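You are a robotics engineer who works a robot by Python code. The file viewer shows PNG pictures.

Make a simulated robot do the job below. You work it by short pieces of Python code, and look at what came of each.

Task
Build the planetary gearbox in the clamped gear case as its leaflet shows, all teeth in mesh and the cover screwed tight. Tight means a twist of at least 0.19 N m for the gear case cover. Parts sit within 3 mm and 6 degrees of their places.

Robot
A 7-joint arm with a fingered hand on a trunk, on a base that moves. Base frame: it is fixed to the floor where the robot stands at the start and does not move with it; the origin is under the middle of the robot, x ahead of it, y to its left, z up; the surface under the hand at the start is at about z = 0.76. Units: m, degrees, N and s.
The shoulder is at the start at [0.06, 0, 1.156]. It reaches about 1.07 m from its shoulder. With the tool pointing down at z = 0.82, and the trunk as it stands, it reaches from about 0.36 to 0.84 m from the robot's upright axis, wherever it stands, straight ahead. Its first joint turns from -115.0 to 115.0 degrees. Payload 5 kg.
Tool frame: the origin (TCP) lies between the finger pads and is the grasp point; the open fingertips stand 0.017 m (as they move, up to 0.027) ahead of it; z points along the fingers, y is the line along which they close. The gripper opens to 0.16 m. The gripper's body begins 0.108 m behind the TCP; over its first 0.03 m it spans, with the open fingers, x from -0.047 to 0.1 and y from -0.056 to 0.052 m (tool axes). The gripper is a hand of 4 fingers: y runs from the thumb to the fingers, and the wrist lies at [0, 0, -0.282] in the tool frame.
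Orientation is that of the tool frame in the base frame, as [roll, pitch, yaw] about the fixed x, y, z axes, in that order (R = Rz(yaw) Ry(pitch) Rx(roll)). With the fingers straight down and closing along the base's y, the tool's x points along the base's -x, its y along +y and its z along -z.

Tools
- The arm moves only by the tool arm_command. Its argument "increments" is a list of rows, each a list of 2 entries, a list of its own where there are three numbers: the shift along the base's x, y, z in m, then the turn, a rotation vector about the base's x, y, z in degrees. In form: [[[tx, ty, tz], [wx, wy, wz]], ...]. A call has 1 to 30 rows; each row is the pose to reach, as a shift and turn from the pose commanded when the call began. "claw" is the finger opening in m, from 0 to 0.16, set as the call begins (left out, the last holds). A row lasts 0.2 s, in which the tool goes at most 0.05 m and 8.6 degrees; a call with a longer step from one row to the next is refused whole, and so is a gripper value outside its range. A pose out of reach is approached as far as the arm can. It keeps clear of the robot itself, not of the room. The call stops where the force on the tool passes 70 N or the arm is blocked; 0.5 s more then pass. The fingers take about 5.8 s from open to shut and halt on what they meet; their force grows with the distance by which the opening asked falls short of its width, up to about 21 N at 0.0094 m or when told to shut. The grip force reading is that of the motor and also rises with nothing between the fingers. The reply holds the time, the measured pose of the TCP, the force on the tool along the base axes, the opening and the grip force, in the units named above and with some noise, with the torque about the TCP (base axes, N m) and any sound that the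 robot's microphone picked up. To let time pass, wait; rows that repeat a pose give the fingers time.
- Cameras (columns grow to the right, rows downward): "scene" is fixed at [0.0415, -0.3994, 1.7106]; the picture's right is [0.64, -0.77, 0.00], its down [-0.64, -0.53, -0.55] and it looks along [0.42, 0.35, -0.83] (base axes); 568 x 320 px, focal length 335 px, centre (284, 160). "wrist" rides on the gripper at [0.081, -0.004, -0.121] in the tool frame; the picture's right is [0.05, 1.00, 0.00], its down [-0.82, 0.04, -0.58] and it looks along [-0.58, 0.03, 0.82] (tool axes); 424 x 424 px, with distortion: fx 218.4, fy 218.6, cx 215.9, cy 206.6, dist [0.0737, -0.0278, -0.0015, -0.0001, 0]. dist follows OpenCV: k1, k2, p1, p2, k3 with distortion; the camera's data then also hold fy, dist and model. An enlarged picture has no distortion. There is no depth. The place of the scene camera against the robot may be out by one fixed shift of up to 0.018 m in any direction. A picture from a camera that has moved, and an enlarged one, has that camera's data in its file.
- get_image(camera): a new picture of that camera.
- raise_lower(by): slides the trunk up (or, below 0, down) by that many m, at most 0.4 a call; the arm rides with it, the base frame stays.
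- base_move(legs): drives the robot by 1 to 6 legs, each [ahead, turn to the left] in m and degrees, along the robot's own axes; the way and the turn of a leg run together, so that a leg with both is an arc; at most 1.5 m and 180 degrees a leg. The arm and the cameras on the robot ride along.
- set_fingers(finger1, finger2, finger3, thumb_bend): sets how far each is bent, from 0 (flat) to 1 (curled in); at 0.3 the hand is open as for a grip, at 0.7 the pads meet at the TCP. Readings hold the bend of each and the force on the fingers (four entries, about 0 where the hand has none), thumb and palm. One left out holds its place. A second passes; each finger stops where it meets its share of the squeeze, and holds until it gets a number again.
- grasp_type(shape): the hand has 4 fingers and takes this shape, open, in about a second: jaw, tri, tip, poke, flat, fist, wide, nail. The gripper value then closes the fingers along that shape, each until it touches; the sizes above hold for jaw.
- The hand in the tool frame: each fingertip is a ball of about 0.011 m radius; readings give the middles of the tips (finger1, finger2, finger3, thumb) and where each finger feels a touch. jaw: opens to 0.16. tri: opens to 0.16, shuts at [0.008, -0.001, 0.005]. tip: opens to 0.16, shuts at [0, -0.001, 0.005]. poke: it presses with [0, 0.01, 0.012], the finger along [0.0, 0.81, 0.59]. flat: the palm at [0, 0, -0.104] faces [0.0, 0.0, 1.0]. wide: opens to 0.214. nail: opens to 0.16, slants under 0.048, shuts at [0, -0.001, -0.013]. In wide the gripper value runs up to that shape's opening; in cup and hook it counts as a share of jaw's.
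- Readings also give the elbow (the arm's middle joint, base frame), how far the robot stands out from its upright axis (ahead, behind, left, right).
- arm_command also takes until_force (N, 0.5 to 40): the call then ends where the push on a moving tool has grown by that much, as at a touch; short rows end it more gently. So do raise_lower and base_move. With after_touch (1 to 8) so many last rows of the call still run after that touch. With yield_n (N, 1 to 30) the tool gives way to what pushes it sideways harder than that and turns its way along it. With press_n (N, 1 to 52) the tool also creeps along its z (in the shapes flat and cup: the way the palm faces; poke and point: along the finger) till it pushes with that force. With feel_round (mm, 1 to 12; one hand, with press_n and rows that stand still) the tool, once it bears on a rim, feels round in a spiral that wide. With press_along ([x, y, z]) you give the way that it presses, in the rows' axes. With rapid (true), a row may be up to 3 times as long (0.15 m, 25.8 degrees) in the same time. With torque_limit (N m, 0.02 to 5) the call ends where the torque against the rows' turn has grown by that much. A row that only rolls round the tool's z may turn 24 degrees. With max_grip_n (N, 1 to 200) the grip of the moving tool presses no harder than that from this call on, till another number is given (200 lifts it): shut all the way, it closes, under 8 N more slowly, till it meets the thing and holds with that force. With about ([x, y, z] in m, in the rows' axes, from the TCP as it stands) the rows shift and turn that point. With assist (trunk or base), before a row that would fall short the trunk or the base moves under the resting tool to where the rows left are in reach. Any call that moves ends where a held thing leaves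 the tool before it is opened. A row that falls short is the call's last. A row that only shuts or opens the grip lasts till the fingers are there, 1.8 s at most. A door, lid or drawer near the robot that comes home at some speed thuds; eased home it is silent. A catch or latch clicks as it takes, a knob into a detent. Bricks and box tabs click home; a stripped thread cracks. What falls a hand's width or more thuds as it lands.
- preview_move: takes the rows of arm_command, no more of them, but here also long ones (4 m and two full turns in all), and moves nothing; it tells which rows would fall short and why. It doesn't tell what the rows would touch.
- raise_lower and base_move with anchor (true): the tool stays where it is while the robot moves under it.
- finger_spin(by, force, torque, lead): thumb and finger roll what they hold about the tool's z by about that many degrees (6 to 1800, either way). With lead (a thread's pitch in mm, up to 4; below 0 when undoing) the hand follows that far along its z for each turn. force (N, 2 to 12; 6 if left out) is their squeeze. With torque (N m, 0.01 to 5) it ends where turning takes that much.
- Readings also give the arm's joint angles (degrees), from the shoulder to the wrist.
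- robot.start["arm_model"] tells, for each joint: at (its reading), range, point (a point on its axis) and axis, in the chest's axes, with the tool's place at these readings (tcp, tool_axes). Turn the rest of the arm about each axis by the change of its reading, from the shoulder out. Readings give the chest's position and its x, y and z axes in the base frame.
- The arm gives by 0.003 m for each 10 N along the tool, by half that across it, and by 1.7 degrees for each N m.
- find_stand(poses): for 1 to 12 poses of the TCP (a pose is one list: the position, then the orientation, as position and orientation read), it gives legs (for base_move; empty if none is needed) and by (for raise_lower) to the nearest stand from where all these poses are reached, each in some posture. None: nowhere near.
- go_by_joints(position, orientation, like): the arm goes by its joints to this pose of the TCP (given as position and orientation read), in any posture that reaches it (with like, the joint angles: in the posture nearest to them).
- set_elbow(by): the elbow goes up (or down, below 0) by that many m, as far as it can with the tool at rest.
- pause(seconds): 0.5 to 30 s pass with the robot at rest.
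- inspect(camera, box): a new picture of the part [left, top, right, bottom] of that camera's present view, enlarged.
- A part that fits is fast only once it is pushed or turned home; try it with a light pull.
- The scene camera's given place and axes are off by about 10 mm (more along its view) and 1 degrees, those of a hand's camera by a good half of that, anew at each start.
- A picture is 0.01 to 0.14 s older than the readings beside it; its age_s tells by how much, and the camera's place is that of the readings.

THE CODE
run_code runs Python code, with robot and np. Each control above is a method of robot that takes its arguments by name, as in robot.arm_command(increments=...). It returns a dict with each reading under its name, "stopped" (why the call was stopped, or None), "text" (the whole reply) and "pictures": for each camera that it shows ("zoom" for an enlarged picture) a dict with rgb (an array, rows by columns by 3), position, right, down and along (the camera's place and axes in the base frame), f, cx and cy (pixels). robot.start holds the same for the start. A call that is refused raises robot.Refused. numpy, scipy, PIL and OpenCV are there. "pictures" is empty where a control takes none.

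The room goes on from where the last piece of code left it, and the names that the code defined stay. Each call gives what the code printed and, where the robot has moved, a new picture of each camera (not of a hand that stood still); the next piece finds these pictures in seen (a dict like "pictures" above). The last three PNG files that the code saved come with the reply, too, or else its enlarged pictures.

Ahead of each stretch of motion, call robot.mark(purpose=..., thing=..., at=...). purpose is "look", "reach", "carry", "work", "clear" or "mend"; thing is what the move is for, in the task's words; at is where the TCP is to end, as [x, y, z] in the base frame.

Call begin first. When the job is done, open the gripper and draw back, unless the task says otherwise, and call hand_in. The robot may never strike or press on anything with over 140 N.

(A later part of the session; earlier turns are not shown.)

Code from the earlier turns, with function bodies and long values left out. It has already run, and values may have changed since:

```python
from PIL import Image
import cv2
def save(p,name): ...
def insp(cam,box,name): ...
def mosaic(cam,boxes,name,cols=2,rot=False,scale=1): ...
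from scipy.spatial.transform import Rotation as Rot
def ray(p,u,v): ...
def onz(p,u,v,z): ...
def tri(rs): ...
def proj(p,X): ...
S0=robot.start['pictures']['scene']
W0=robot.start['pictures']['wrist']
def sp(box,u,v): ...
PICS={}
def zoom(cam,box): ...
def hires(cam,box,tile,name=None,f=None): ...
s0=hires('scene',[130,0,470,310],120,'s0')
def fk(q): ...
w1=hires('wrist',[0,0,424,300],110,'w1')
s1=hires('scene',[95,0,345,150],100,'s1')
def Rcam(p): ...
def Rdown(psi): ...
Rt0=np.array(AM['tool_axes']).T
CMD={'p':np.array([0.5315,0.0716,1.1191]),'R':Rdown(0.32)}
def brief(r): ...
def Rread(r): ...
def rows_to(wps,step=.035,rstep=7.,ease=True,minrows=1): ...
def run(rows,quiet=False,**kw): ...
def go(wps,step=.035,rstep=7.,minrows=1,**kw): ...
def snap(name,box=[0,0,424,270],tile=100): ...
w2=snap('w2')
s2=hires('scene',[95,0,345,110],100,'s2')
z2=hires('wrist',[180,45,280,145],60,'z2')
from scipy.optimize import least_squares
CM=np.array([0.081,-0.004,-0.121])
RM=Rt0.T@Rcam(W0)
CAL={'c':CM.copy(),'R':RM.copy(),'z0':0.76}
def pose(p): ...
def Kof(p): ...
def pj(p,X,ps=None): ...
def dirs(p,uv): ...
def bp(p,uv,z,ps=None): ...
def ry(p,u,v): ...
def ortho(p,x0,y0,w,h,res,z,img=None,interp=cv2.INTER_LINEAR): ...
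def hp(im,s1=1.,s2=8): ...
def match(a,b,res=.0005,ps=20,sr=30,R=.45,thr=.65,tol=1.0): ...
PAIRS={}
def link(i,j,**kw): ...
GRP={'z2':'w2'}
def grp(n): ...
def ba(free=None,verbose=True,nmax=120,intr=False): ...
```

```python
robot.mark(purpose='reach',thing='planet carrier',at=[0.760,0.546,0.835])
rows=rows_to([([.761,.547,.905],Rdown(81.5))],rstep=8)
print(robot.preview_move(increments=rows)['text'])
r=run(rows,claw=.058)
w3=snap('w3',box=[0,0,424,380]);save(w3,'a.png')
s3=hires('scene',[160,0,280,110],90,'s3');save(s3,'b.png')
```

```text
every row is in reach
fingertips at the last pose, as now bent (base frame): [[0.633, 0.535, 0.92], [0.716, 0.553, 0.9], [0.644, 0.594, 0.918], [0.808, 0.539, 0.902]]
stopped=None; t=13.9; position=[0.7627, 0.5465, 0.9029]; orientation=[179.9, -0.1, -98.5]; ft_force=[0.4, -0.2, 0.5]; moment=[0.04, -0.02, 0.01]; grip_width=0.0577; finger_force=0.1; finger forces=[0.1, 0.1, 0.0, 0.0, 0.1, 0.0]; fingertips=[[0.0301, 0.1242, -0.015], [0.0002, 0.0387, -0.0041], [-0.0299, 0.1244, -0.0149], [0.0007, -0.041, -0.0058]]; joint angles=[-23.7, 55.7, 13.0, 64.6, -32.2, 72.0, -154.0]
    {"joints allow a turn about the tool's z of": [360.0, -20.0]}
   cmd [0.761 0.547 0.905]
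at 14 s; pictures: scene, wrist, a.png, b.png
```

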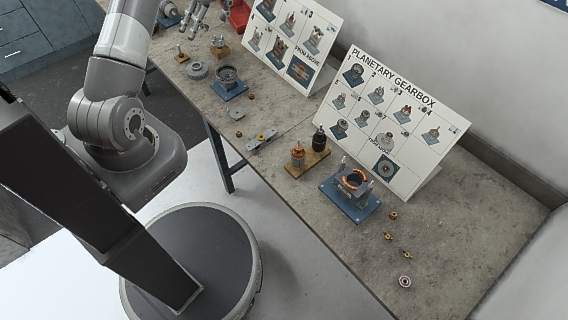

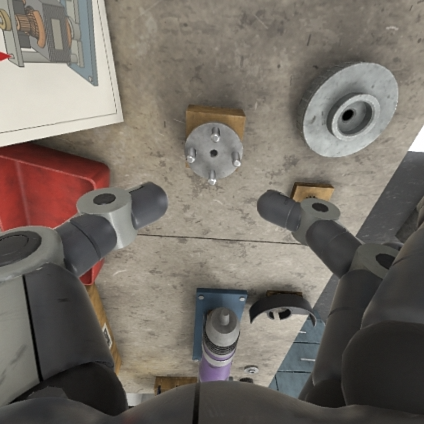

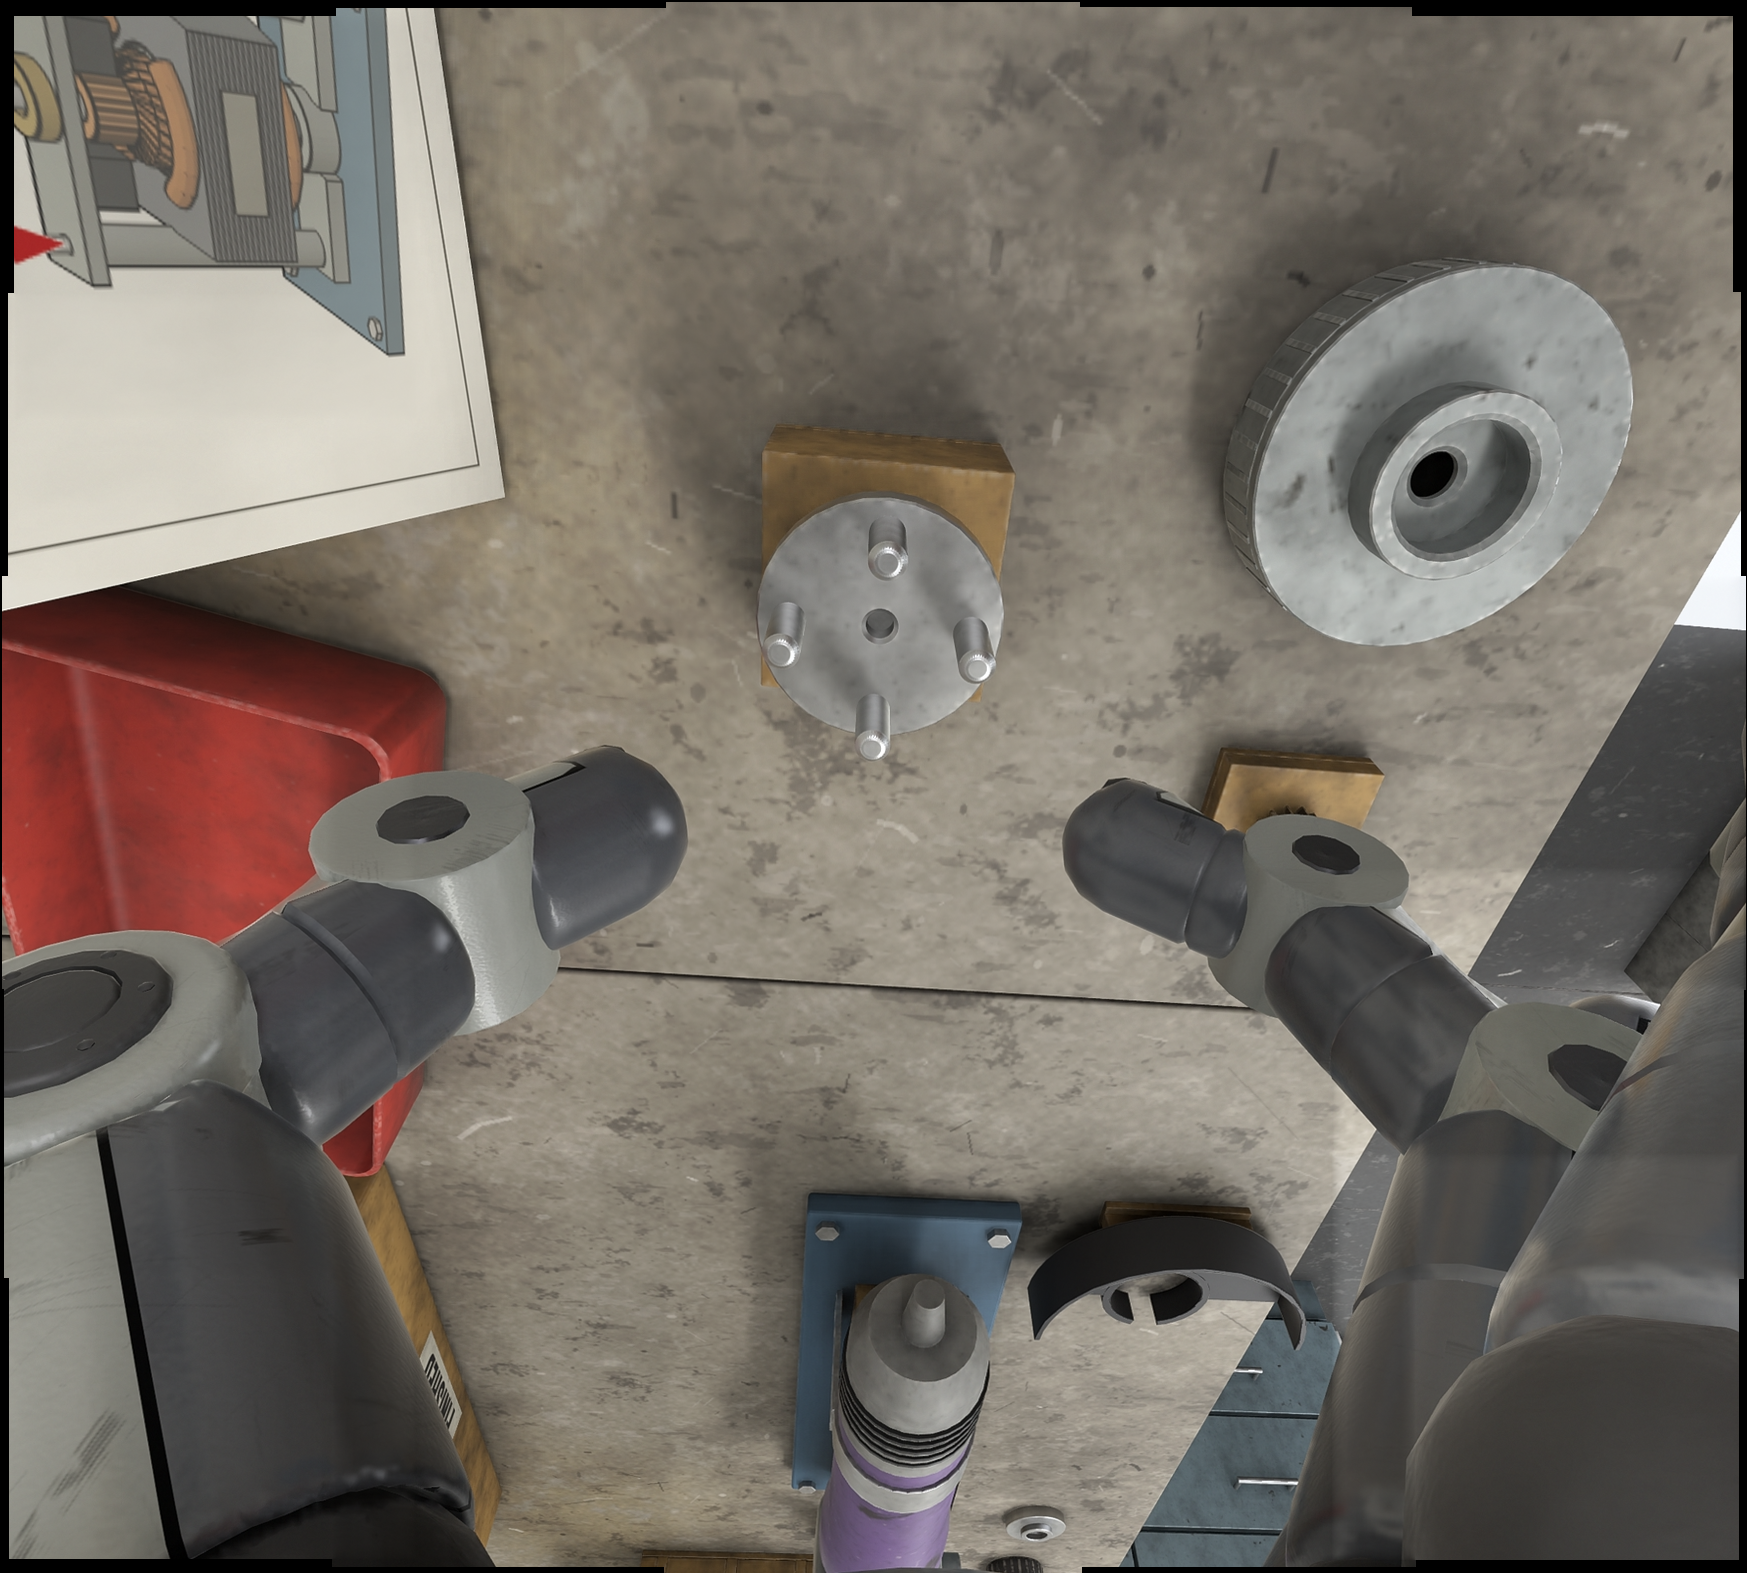

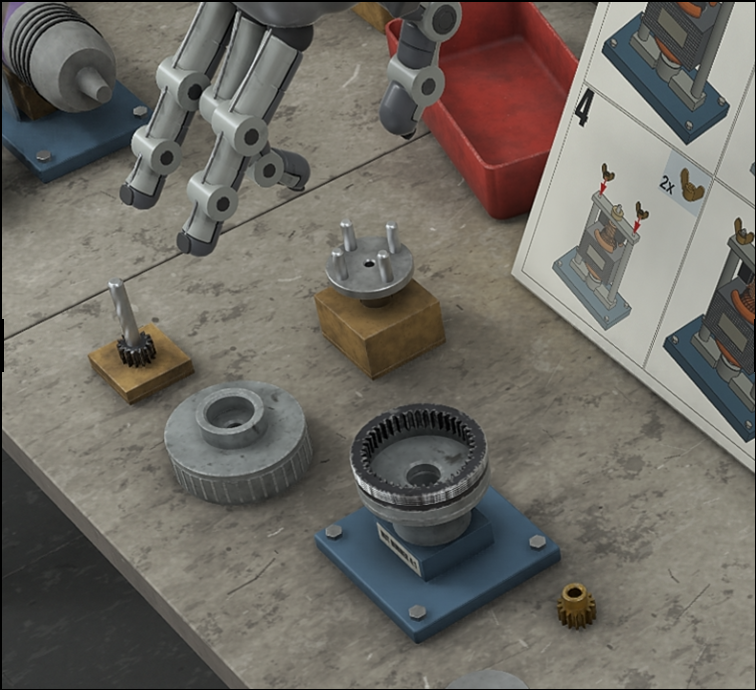

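```python
z=hires('wrist',[110,340,310,410],50);Image.fromarray(z['rgb'][::-1,::-1]).save('a.png')
z3=hires('wrist',[120,100,310,230],60,'z3');GRP['z3']='w3';save(z3,'b.png')
for i in ['w1','w2']: print(link(i,'w3'))
print(link('w3','s2',res=.001,ps=14,sr=20,thr=.55))
ba();ba(intr=True)
mosaic('scene',[[192,10,242,38],[95,0,175,45],[205,62,250,87],[195,30,245,58]],'c.png',2,False,1.4)
```

```text
0
172
151
w0-w1:120,0.068 w1-w2:120,0.076 w0-w2:120,0.049 w0-s0:120,0.131 w1-s0:120,0.193 w2-s0:120,0.189 w2-s2:120,0.170 w1-s1:120,0.165 w2-w3:120,0.094 w3-s2:120,0.168 
w0 tcp [ 0.4301 -0.117   1.1185] -cam [ 0.9 -0.2 -2.2] -read [ 0.6 -0.6 -1. ] -cmd [0. 0. 0.] rot [-0.05 -0.04 -0.01]
w1 tcp [0.5314 0.0708 1.1182] -cam [ 0.2  0.9 -0.3] -read [-0.4 -0.4 -0.5] -cmd [0. 0. 0.] rot [ 0.08 -0.01 -0.01]
w2 tcp [0.6584 0.3588 1.0087] -cam [-0.   0.3  0.1] -read [ 0.1 -0.6  0. ] -cmd [-1.6 -1.2 -1.3] rot [-0.03  0.03 -0.07]
w3 tcp [0.7622 0.5463 0.904 ] -cam [0.5 0.2 0. ] -read [-0.5 -0.2  1.1] -cmd [ 1.2 -0.7 -1. ] rot [ 0.07  0.07 -0.01]
mount [ 0.0792 -0.0026 -0.1214] [-0.1853  0.3329 -0.2663] z0 0.7597662691948495 scene [ 0.0419 -0.3998  1.698 ]
w0-w1:120,0.067 w1-w2:120,0.076 w0-w2:120,0.049 w0-s0:120,0.132 w1-s0:120,0.192 w2-s0:120,0.188 w2-s2:120,0.169 w1-s1:120,0.165 w2-w3:120,0.092 w3-s2:120,0.170 
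w0 tcp [ 0.4308 -0.1164  1.1189] -cam [ 1.6  0.4 -1.8] -read [ 1.3  0.  -0.6] -cmd [0. 0. 0.] rot [-0.04 -0.05 -0.01]
w1 tcp [0.5315 0.071  1.1186] -cam [0.2 1.1 0.2] -read [-0.3 -0.2 -0.1] -cmd [0. 0. 0.] rot [ 0.09 -0.02 -0.  ]
w2 tcp [0.6583 0.3585 1.0087] -cam [-0.1  0.   0. ] -read [ 0.  -0.9  0. ] -cmd [-1.7 -1.5 -1.3] rot [-0.03  0.03 -0.07]
w3 tcp [0.7622 0.5463 0.9035] -cam [ 0.5  0.1 -0.5] -read [-0.5 -0.2  0.6] -cmd [ 1.2 -0.7 -1.5] rot [ 0.07  0.06 -0.02]
intr [-0.0095 -0.0105  0.0004 -0.0051] [ 0.0814 -0.0027 -0.1218] 0.7582534329933218
at 14 s; pictures: a.png, b.png, c.png
```

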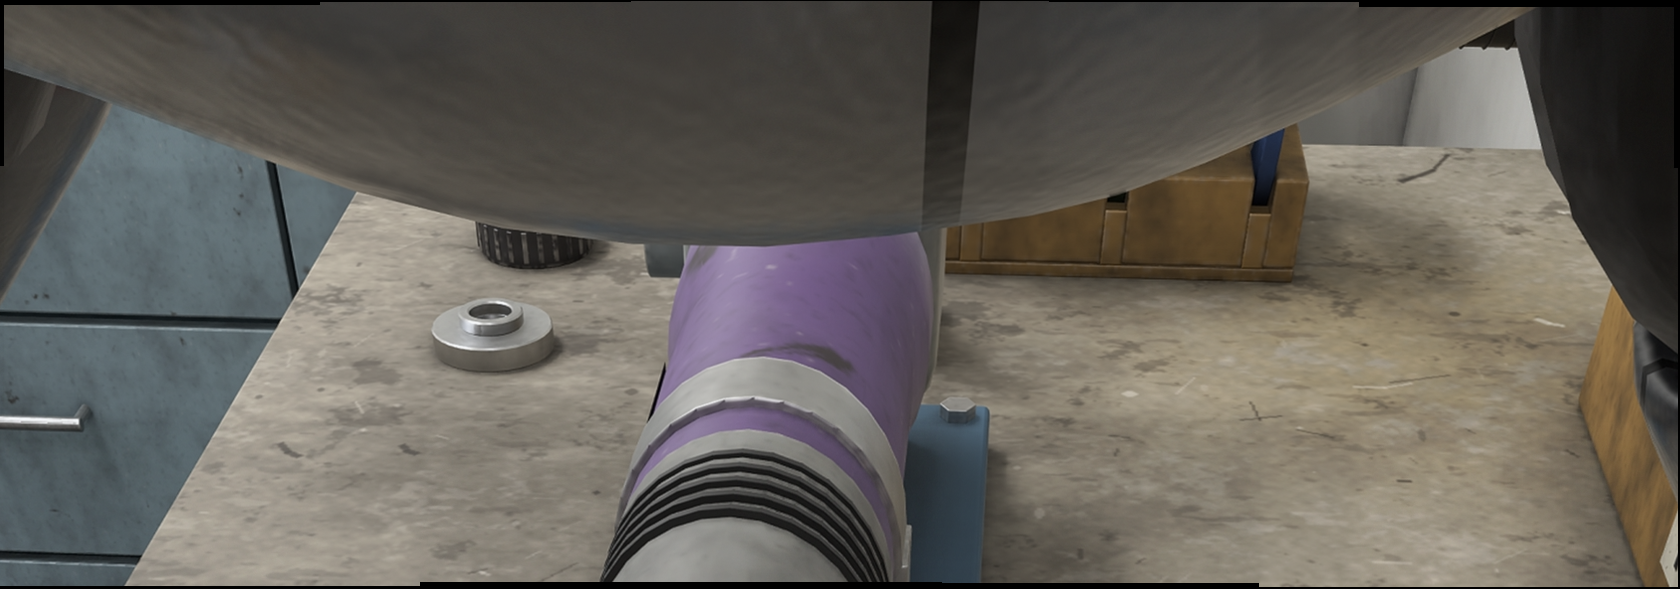

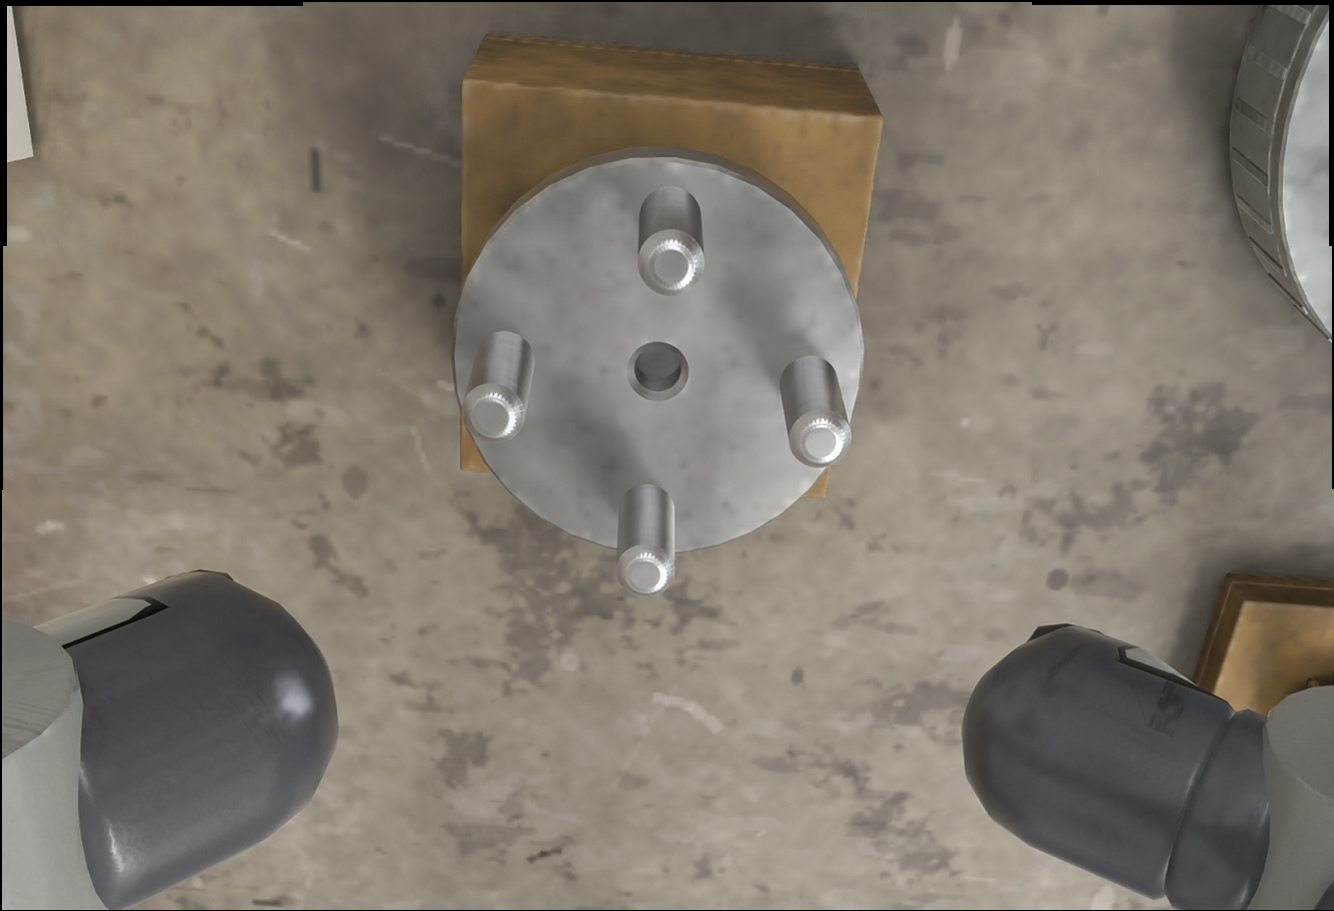

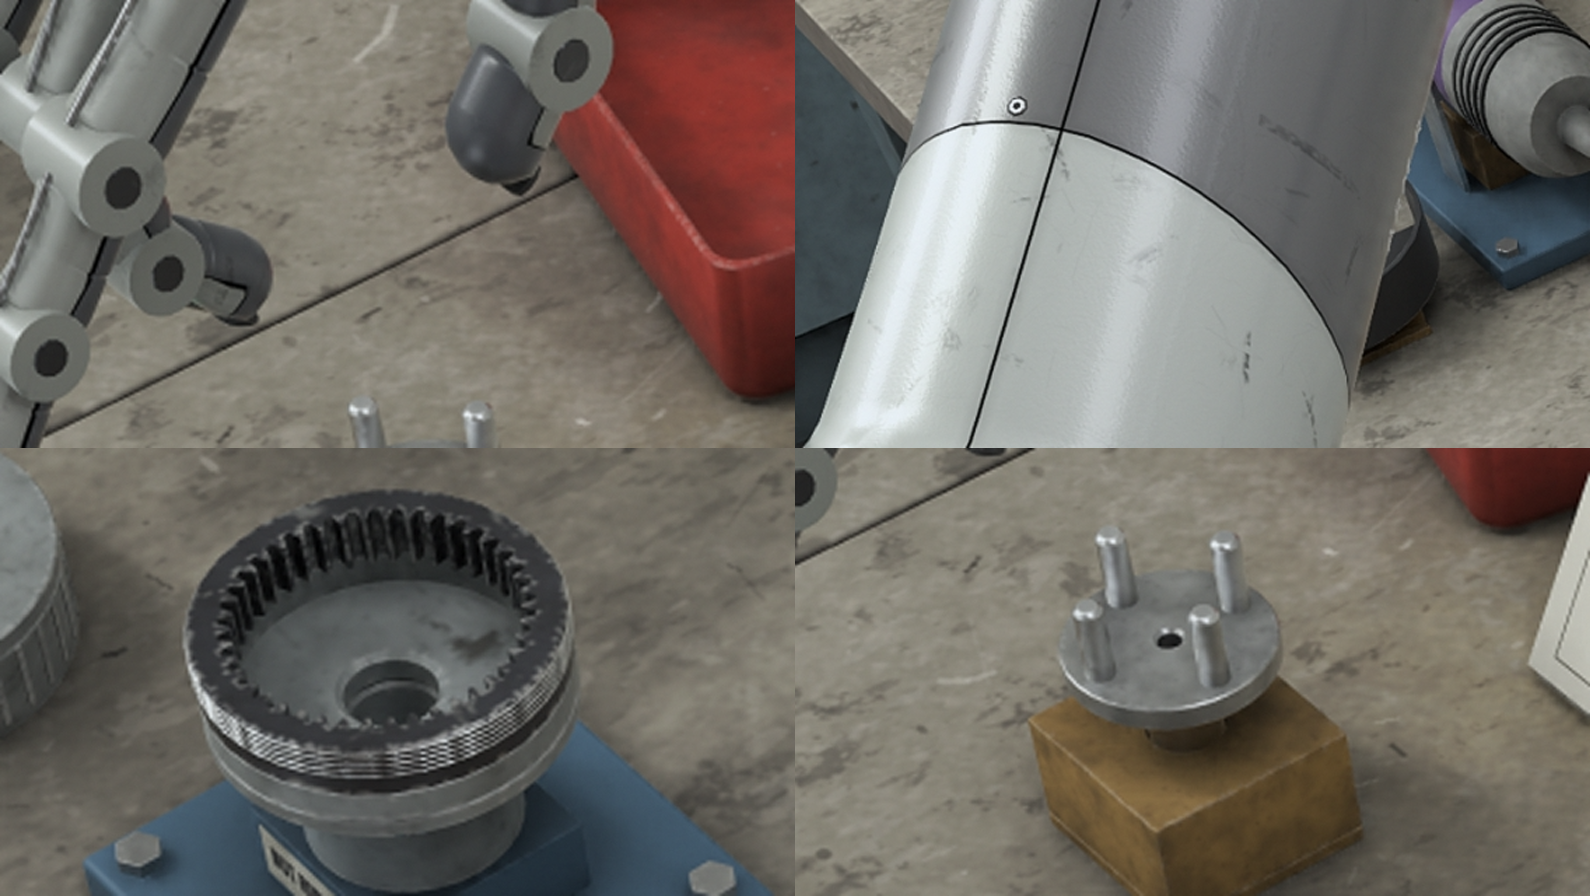

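```python
from scipy.ndimage import map_coordinates
def circ(c,n=120,a=None):
    a=np.linspace(0,2*np.pi,n,endpoint=False) if a is None else a
    return np.c_[c[0]+c[3]*np.cos(a),c[1]+c[3]*np.sin(a),np.full(len(a),c[2])]
def blur(p):
    if 'bl' not in p: p['bl']=cv2.GaussianBlur(p['rgb'].astype(np.float32),(0,0),1.0)
    return p['bl']
def edges(p,uv,nrm,sr,pol=0,gmin=2.5):
    s=np.arange(-sr,sr+.01,.5);Q=uv[:,None]+s[None,:,None]*nrm[:,None]
    im=blur(p);v=np.stack([map_coordinates(im[...,k],[Q[...,1],Q[...,0]],order=1,mode='nearest') for k in range(3)],-1)
    g=np.gradient(v,axis=1)*2;m=np.linalg.norm(g,axis=2)/1.73
    if pol: m=m*(pol*g.sum(2)>0)
    k=(m*np.exp(-(s/sr)**2*.5)).argmax(1);ii=np.arange(len(k));ok=(k>0)&(k<len(s)-1)&(m[ii,k]>gmin)
    k=np.clip(k,1,len(s)-2);d=(m[ii,k-1]-m[ii,k+1])/(2*(m[ii,k-1]+m[ii,k+1]-2*m[ii,k])-1e-9)
    return uv+(s[k]+.5*np.clip(d,-1,1))[:,None]*nrm,ok
def fitc(ps,c,fix=(),srs=(8,4,2.5),pol=0,arcs=None,v=True):
    c=np.array(c,float);fr=[i for i in range(4) if i not in fix]
    for sr in srs:
        obs=[]
        for n,p in enumerate(ps):
            a=np.linspace(0,2*np.pi,120,endpoint=False) if not arcs or arcs[n] is None else np.radians(np.concatenate([np.arange(*ar,3.) for ar in np.reshape(arcs[n],(-1,2))]))
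            uv=pj(p,circ(c,a=a));t=pj(p,circ(c,a=a+.01))-uv;nr=np.c_[t[:,1],-t[:,0]];nr/=np.linalg.norm(nr,axis=1)[:,None]
            nr*=np.sign(((uv-pj(p,c[:3]))*nr).sum(1))[:,None]
            e,ok=edges(p,uv,nr,sr,pol);obs.append((p,a[ok],e[ok],nr[ok]))
        def f(x):
            cc=c.copy();cc[fr]+=x*1e-3
            return np.concatenate([((pj(p,circ(cc,a=a))-e)*nr).sum(1) for p,a,e,nr in obs])
        s=least_squares(f,np.zeros(len(fr)),loss='cauchy',f_scale=max(.6,sr/5));c[fr]+=s.x*1e-3
    if v: print('circle',np.round(c*1e3,2),'n',len(s.fun),'med',np.round(np.median(abs(s.fun)),2))
    return c
def draw(p,cs,center=None,half=None,size=600,pts=()):
    if center is None: center=pj(p,cs[0][:3])[0]
    if half is None: half=1.35*abs(pj(p,circ(cs[0]))-center).max()
    s=size/2/half;A=np.array([[s,0,size/2-s*center[0]],[0,s,size/2-s*center[1]]])
    im=cv2.warpAffine(p['rgb'],A,(size,size),flags=cv2.INTER_CUBIC)
    cols=[(255,0,0),(0,255,0),(0,160,255),(255,255,0),(255,0,255),(0,255,255)]
    for k,c in enumerate(cs):
        for u in pj(p,circ(c,48 if c[3]>.006 else 16))*s+A[:,2]: cv2.circle(im,(int(u[0]*16),int(u[1]*16)),16,cols[k%6],-1,cv2.LINE_AA,4)
    for X in pts:
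        u=pj(p,X)[0]*s+A[:,2];cv2.circle(im,(int(u[0]*16),int(u[1]*16)),28,(255,0,255),-1,cv2.LINE_AA,4)
    return im
def show(ims,name='a.png',cols=3):
    ims=list(ims);cols=min(cols,len(ims))
    while len(ims)%cols: ims.append(np.zeros_like(ims[0]))
    Image.fromarray(np.vstack([np.hstack(ims[i:i+cols]) for i in range(0,len(ims),cols)])).save(name)
for a,b in [((1350,787),(670,266)),((1434,742),(821,443)),((1459,800),(644,576)),((1382,765),(658,371))]:
    print(tri([ry(w2,*a),ry(z3,*b)]))
print('ring',tri([ry(z2,334,446),ry(s3,419,446)]),'bore',tri([ry(z2,329,434),ry(s3,423,475)]),'cover',tri([ry(w2,1436,352),ry(w3,1466,488),ry(s3,229,410)]))
```

```text
(array([0.7581, 0.5262, 0.8401]), [np.float64(0.0003515095595778118), np.float64(0.00035150955957779937)])
(array([0.7407, 0.5512, 0.8395]), [np.float64(0.00011952080918604468), np.float64(0.00011952080918603878)])
(array([0.7655, 0.5683, 0.8391]), [np.float64(0.0003278558279658419), np.float64(0.0003278558279658107)])
(array([0.7615, 0.5475, 0.8191]), [np.float64(0.00010452750324759285), np.float64(0.00010452750324740811)])
ring (array([0.6385, 0.3751, 0.8472]), [np.float64(0.0014855724193268028), np.float64(0.001485572419326785)]) bore (array([0.6398, 0.3759, 0.8241]), [np.float64(2.3124257323690036e-05), np.float64(2.312425732349201e-05)]) cover (array([0.6224, 0.5349, 0.799 ]), [np.float64(0.0006288689940337943), np.float64(0.0002607573659604876), np.float64(0.0005350830906447051)])
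at 14 s; pictures: none, as the robot has not moved
```

```python
sz=hires('scene',[165,30,265,125],60,'sz');sz['C'],sz['Rw']=pose(s0)
disc=fitc([z3,w2,sz],[.7615,.5475,.819,.0275])
ring=fitc([z2,sz],[.640,.376,.845,.040])
bore=fitc([z2,sz],[.6398,.3759,.824,.0115])
covb=fitc([w2,w3,sz],[.6224,.5349,.799,.021])
cov=fitc([w2,w3,sz],[.6224,.5349,.787,.047])
pinsC=[np.array([.7581,.5262,.8395,.002]),np.array([.7407,.5512,.8395,.002]),np.array([.7655,.5683,.8395,.002]),np.array([.7828,.5435,.8395,.002])]
print(bp(z3,[(670,266),(821,443),(644,576),(492,416)],.8395))
show([draw(z3,[disc]+pinsC),draw(sz,[disc]+pinsC),draw(z2,[ring,bore]),draw(sz,[ring,bore]),draw(w3,[cov,covb]),draw(sz,[cov,covb])])
def tool(p):
    C,R=pose(p);Rt=R@CAL['R'].T;return C-Rt@CAL['c'],Rt
def ballout(p,X,r=.011,n=60):
    C,R=pose(p);d=X-C;L=np.linalg.norm(d);d/=L;e1=np.cross(R[:,1],d);e1/=np.linalg.norm(e1);e2=np.cross(d,e1)
    a=np.linspace(0,2*np.pi,n,endpoint=False) if np.isscalar(n) else np.radians(n);s=r/L
    return pj(p,C+np.sqrt(1-s*s)*d+s*(np.outer(np.cos(a),e1)+np.outer(np.sin(a),e2)))
t,Rt=tool(z3);im=z3['rgb'].copy()
for i,rr in((1,.011),(3,.012)):
    for u in ballout(z3,t+Rt@w3['tips'][i],rr): cv2.circle(im,(int(u[0]),int(u[1])),2,(255,0,0),-1)
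Image.fromarray(im).save('b.png')
```

```text
circle [761.57 547.51 819.35  28.12] n 304 med 0.38
circle [639.64 375.8  844.73  39.74] n 236 med 0.43
circle [640.38 376.79 822.3   11.06] n 209 med 0.7
circle [622.18 535.56 798.02  21.31] n 351 med 0.57
circle [622.18 535.42 784.63  44.28] n 359 med 0.33
[[0.758  0.5267 0.8395]
 [0.7407 0.5513 0.8395]
 [0.7654 0.5684 0.8395]
 [0.7823 0.5436 0.8395]]
at 14 s; pictures: a.png, b.png
```

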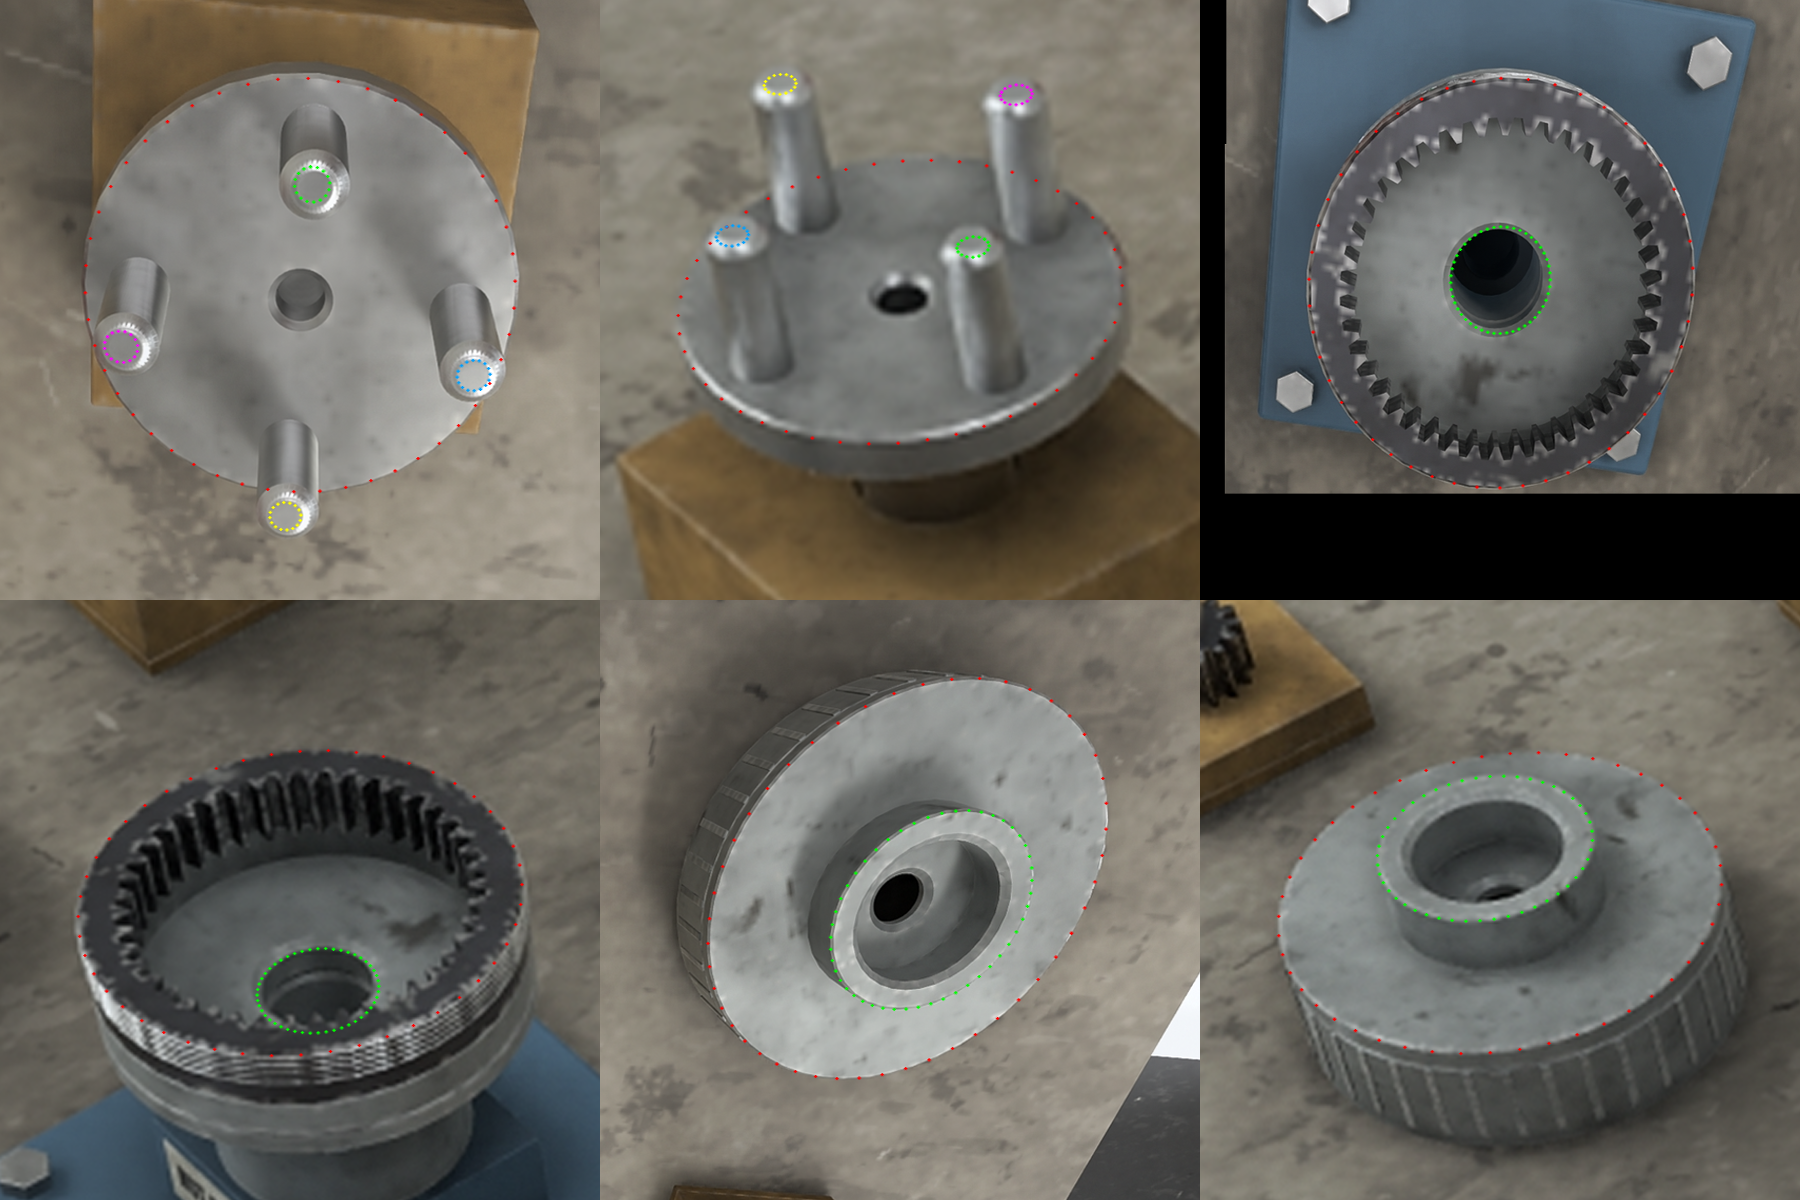

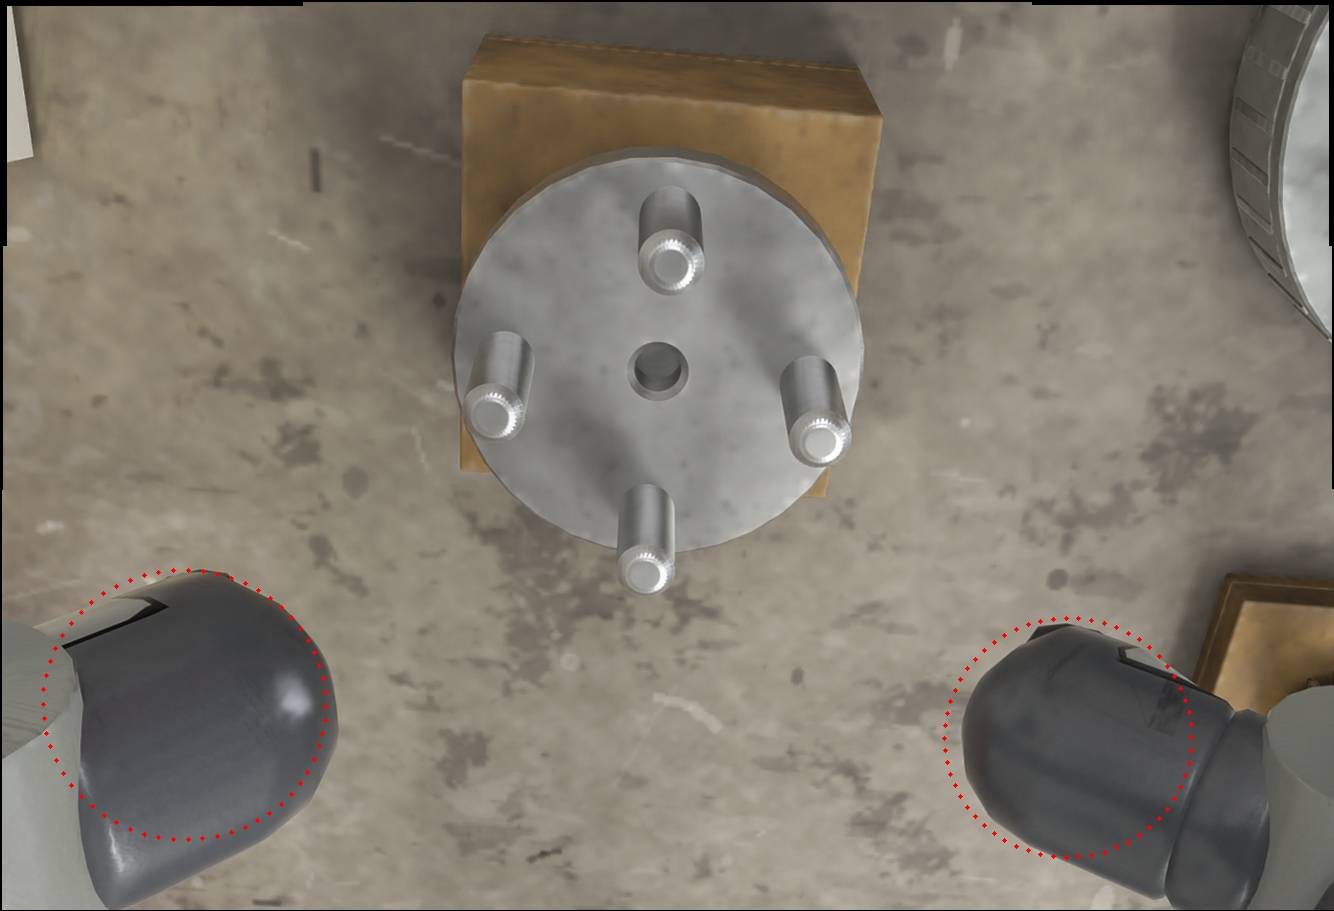

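```python
def sview(box,name=None):
    p=zoom('scene',box);p['cx']-=.5;p['cy']-=.5;p['C'],p['Rw']=pose(PICS['s0'])
    if name: PICS[name]=p
    return p
def sat(X,w=44,name=None):
    S=dict(S0);S['C'],S['Rw']=pose(PICS['s0']);u,v=pj(S,X)[0];h=w*320/568
    v=max(v,h/2)
    return sview([round(u-w/2),round(v-h/2),round(u+w/2),round(v+h/2)],name)
t,Rt=tool(z3)
sf=sat(t+[0,0,.005],48)
def drawballs(p,balls,center,half,size=600):
    im=draw(p,[],center,half,size);s=size/2/half
    for X,rr in balls:
        for u in (ballout(p,X,rr,36)-center)*s+size/2: cv2.circle(im,(int(u[0]*16),int(u[1]*16)),20,(255,0,0),-1,cv2.LINE_AA,4)
    return im
def fitball(obs,X,rr,srs=(12,5,3),fixr=False):
    x=np.r_[X,rr]
    for sr in srs:
        E=[]
        for p,arc in obs:
            a=np.arange(*arc,4.);uv=ballout(p,x[:3],x[3],a);nr=uv-pj(p,x[:3]);nr/=np.linalg.norm(nr,axis=1)[:,None]
            e,ok=edges(p,uv,nr,sr,1);E.append((p,a[ok],e[ok],nr[ok]))
        f=lambda d:np.concatenate([((ballout(p,x[:3]+d[:3]*1e-3,x[3]+d[3]*1e-3,a)-e)*nr).sum(1) for p,a,e,nr in E]+[[d[3]*(100 if fixr else .1)]])
        s=least_squares(f,np.zeros(4),loss='cauchy',f_scale=sr/3);x=x+s.x*1e-3
    return x[:3],x[3]
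th=fitball([(z3,(-70,70)),(sf,(100,200))],t+Rt@[-.0003,-.040,-.0062],.012)
fi=fitball([(z3,(110,240)),(sf,(-55,45))],t+Rt@[-.0003,.040,-.0045],.011)
for b in(th,fi): print(Rt.T@(b[0]-t),b[1])
show([drawballs(z3,[th],pj(z3,th[0])[0],200),drawballs(z3,[fi],pj(z3,fi[0])[0],200),drawballs(sf,[th],pj(sf,th[0])[0],70),drawballs(sf,[fi],pj(sf,fi[0])[0],70)],cols=2)
sp1=sat([.655,.272,.77],30,'sp1')
hub=fitc([w1,w2,sp1],[.6543,.2720,.781,.007],srs=(4,3,2))
show([draw(p,[hub,[hub[0],hub[1],.772,.012],[hub[0],hub[1],.76,.012]],half=h) for p,h in((w1,40),(w2,55),(sp1,150))],'b.png')
```

```text
[-0.0005 -0.0407 -0.0057] 0.0125573916631066
[-0.0007  0.0396 -0.0034] 0.010156800639405038
circle [653.77 271.62 782.3    7.35] n 337 med 0.75
at 14 s; pictures: a.png, b.png
```

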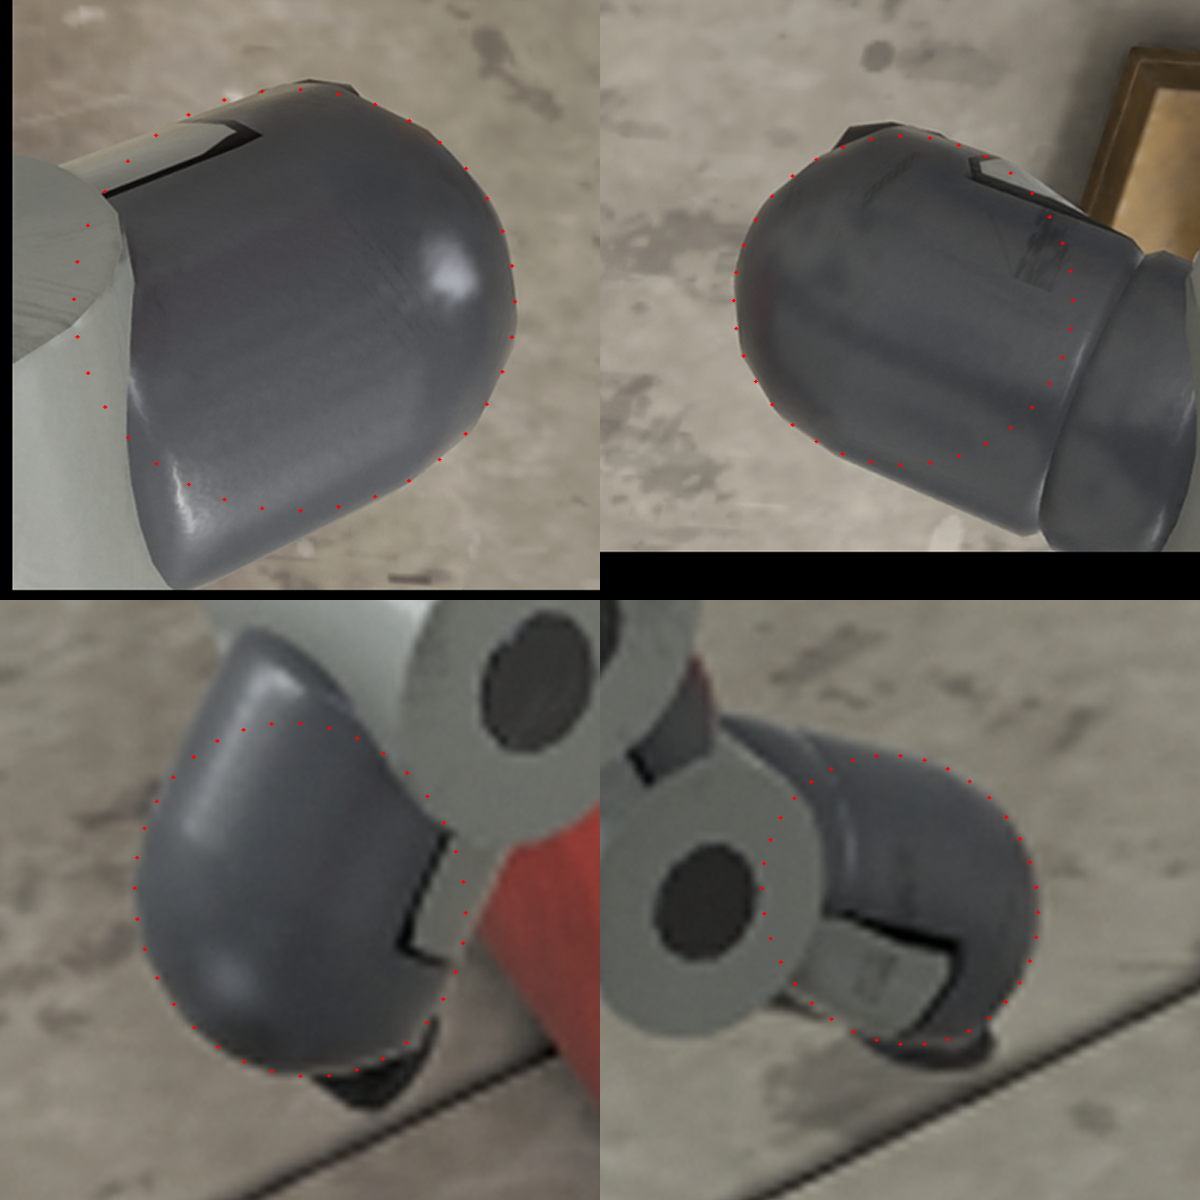

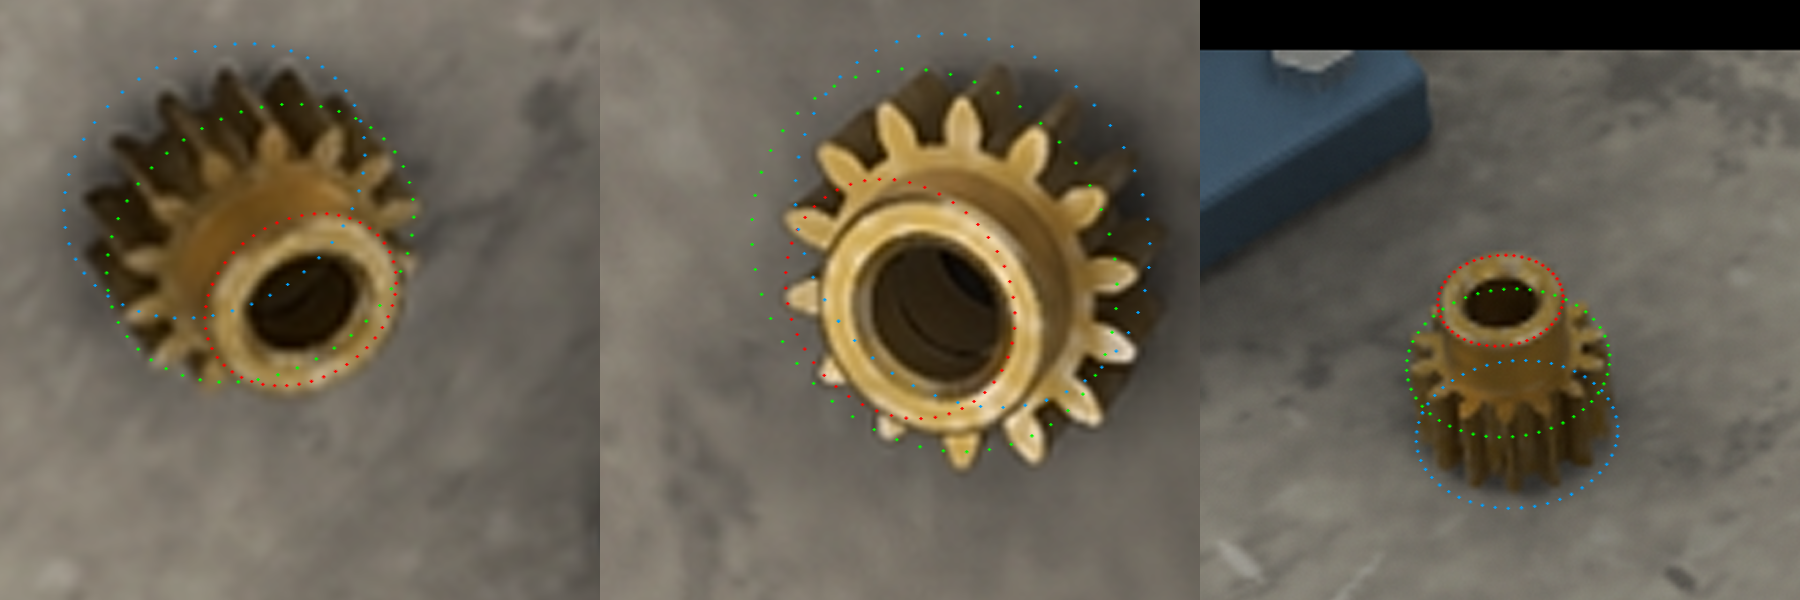

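```python
CAL['pri']=[(np.array([1.,0,0]),.0798,.0003),(np.array([0,1.,0]),-.0031,.0003),(np.array([0,0,1.]),-.1218,.0004)]
ba(verbose=False);print(CAL)
KEYS=['w0','w1','w2','w3']
def yawof(Rt): return np.degrees(np.arctan2(-Rt[0,1],Rt[1,1]))
def loc(name,box=[0,0,424,270],tile=100,nk=3,key=False,v=True):
    p=snap(name,box,tile)
    R1=Rcam(p)@RM.T;t1=(p['position']-R1@CM+p['rp'])/2
    p['C']=t1+R1@CAL['c'];p['Rw']=R1@CAL['R']
    def look(q): return bp(q,[q['cx'],q['cy']-.35*q['f']],.76)[0]
    ks=sorted(KEYS,key=lambda k:np.linalg.norm(look(PICS[k])-look(p)))[:nk]
    ns=[link(k,name,sr=12,R=.35,tol=.8) for k in ks]
    if sum(ns): ba(free=[name],verbose=False)
    if key: KEYS.append(name)
    t,Rt=tool(p)
    if v:
        res=[np.round((bp(PICS[k],PAIRS[k,name][0],CAL['z0'])-bp(p,PAIRS[k,name][1],CAL['z0']))[:,:2].std()*1e3,2) for k in ks if (k,name) in PAIRS]
        print(name,dict(zip(ks,ns)),[float(a) for a in res],'tcp',np.round(t*1e3,2),'yaw %.2f'%yawof(Rt),'tilt',np.round(np.degrees(Rt[:2,2]),2),'-read',np.round((t-t1)*1e3,1),'-cmd',np.round((t-CMD['p'])*1e3,1))
    CMD['t'],CMD['Rt']=t,Rt;CMD['e']=t-CMD['p'];CMD['eR']=Rt@CMD['R'].T;CMD['pic']=name
    return p
def near(name,box,tile=70):
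    q=hires('wrist',box,tile,name);GRP[name]=CMD['pic'];q['C'],q['Rw']=pose(PICS[CMD['pic']]);return q
def aim(p,psi):
    """commanded pose that should give the true pose p,psi, from the last measured offset"""
    R=Rdown(psi) if np.isscalar(psi) else psi
    return (np.array(p)-CMD['e'],CMD['eR'].T@R)
t,Rt=tool(w3);CMD.update(e=t-CMD['p'],eR=Rt@CMD['R'].T)
disc=fitc([z3,w2,sz],disc)
robot.mark(purpose='reach',thing='planet carrier',at=[0.7616,0.5475,0.8235])
r=go([aim([disc[0],disc[1],disc[2]+.0042],79.7)],step=.016)
w4=loc('w4');z4=near('z4',[120,150,310,280]);save(z4,'a.png')
s4=sat(CMD['t'],60);save(s4,'b.png')
```

```text
{'c': array([ 0.0797, -0.003 , -0.1218]), 'R': array([[ 0.0549, -0.8187, -0.5716],
       [ 0.9985,  0.0424,  0.0353],
       [-0.0046, -0.5727,  0.8198]]), 'z0': np.float64(0.759901635630357), 'pri': [(array([1., 0., 0.]), 0.0798, 0.0003), (array([0., 1., 0.]), -0.0031, 0.0003), (array([0., 0., 1.]), -0.1218, 0.0004)]}
circle [761.67 546.42 820.2   28.37] n 321 med 0.39
stopped=None; t=15.7; position=[0.7599, 0.545, 0.825]; orientation=[180.0, 0.0, -100.0]; ft_force=[-0.3, -0.1, -0.2]; moment=[0.02, -0.01, 0.0]; grip_width=0.0577; finger_force=0.1; finger forces=[0.1, 0.0, 0.0, 0.0, 0.1, 0.0]; fingertips=[[0.0301, 0.1242, -0.015], [0.0002, 0.0387, -0.0041], [-0.0299, 0.1244, -0.0149], [0.0007, -0.041, -0.0058]]; joint angles=[-23.7, 62.2, 12.8, 64.7, -31.2, 63.9, -148.9]
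    {"joints allow a turn about the tool's z of": [360.0, -30.0]}
   cmd [0.7608 0.547  0.8255]
w4 {'w3': 134, 'w2': 100, 'w1': 0} [0.08, 0.09] tcp [760.49 546.02 824.05] yaw 79.93 tilt [-0.    0.03] -read [ 0.2  0.5 -0.8] -cmd [-0.3 -1.  -1.4]
at 16 s; pictures: scene, wrist, a.png, b.png
```

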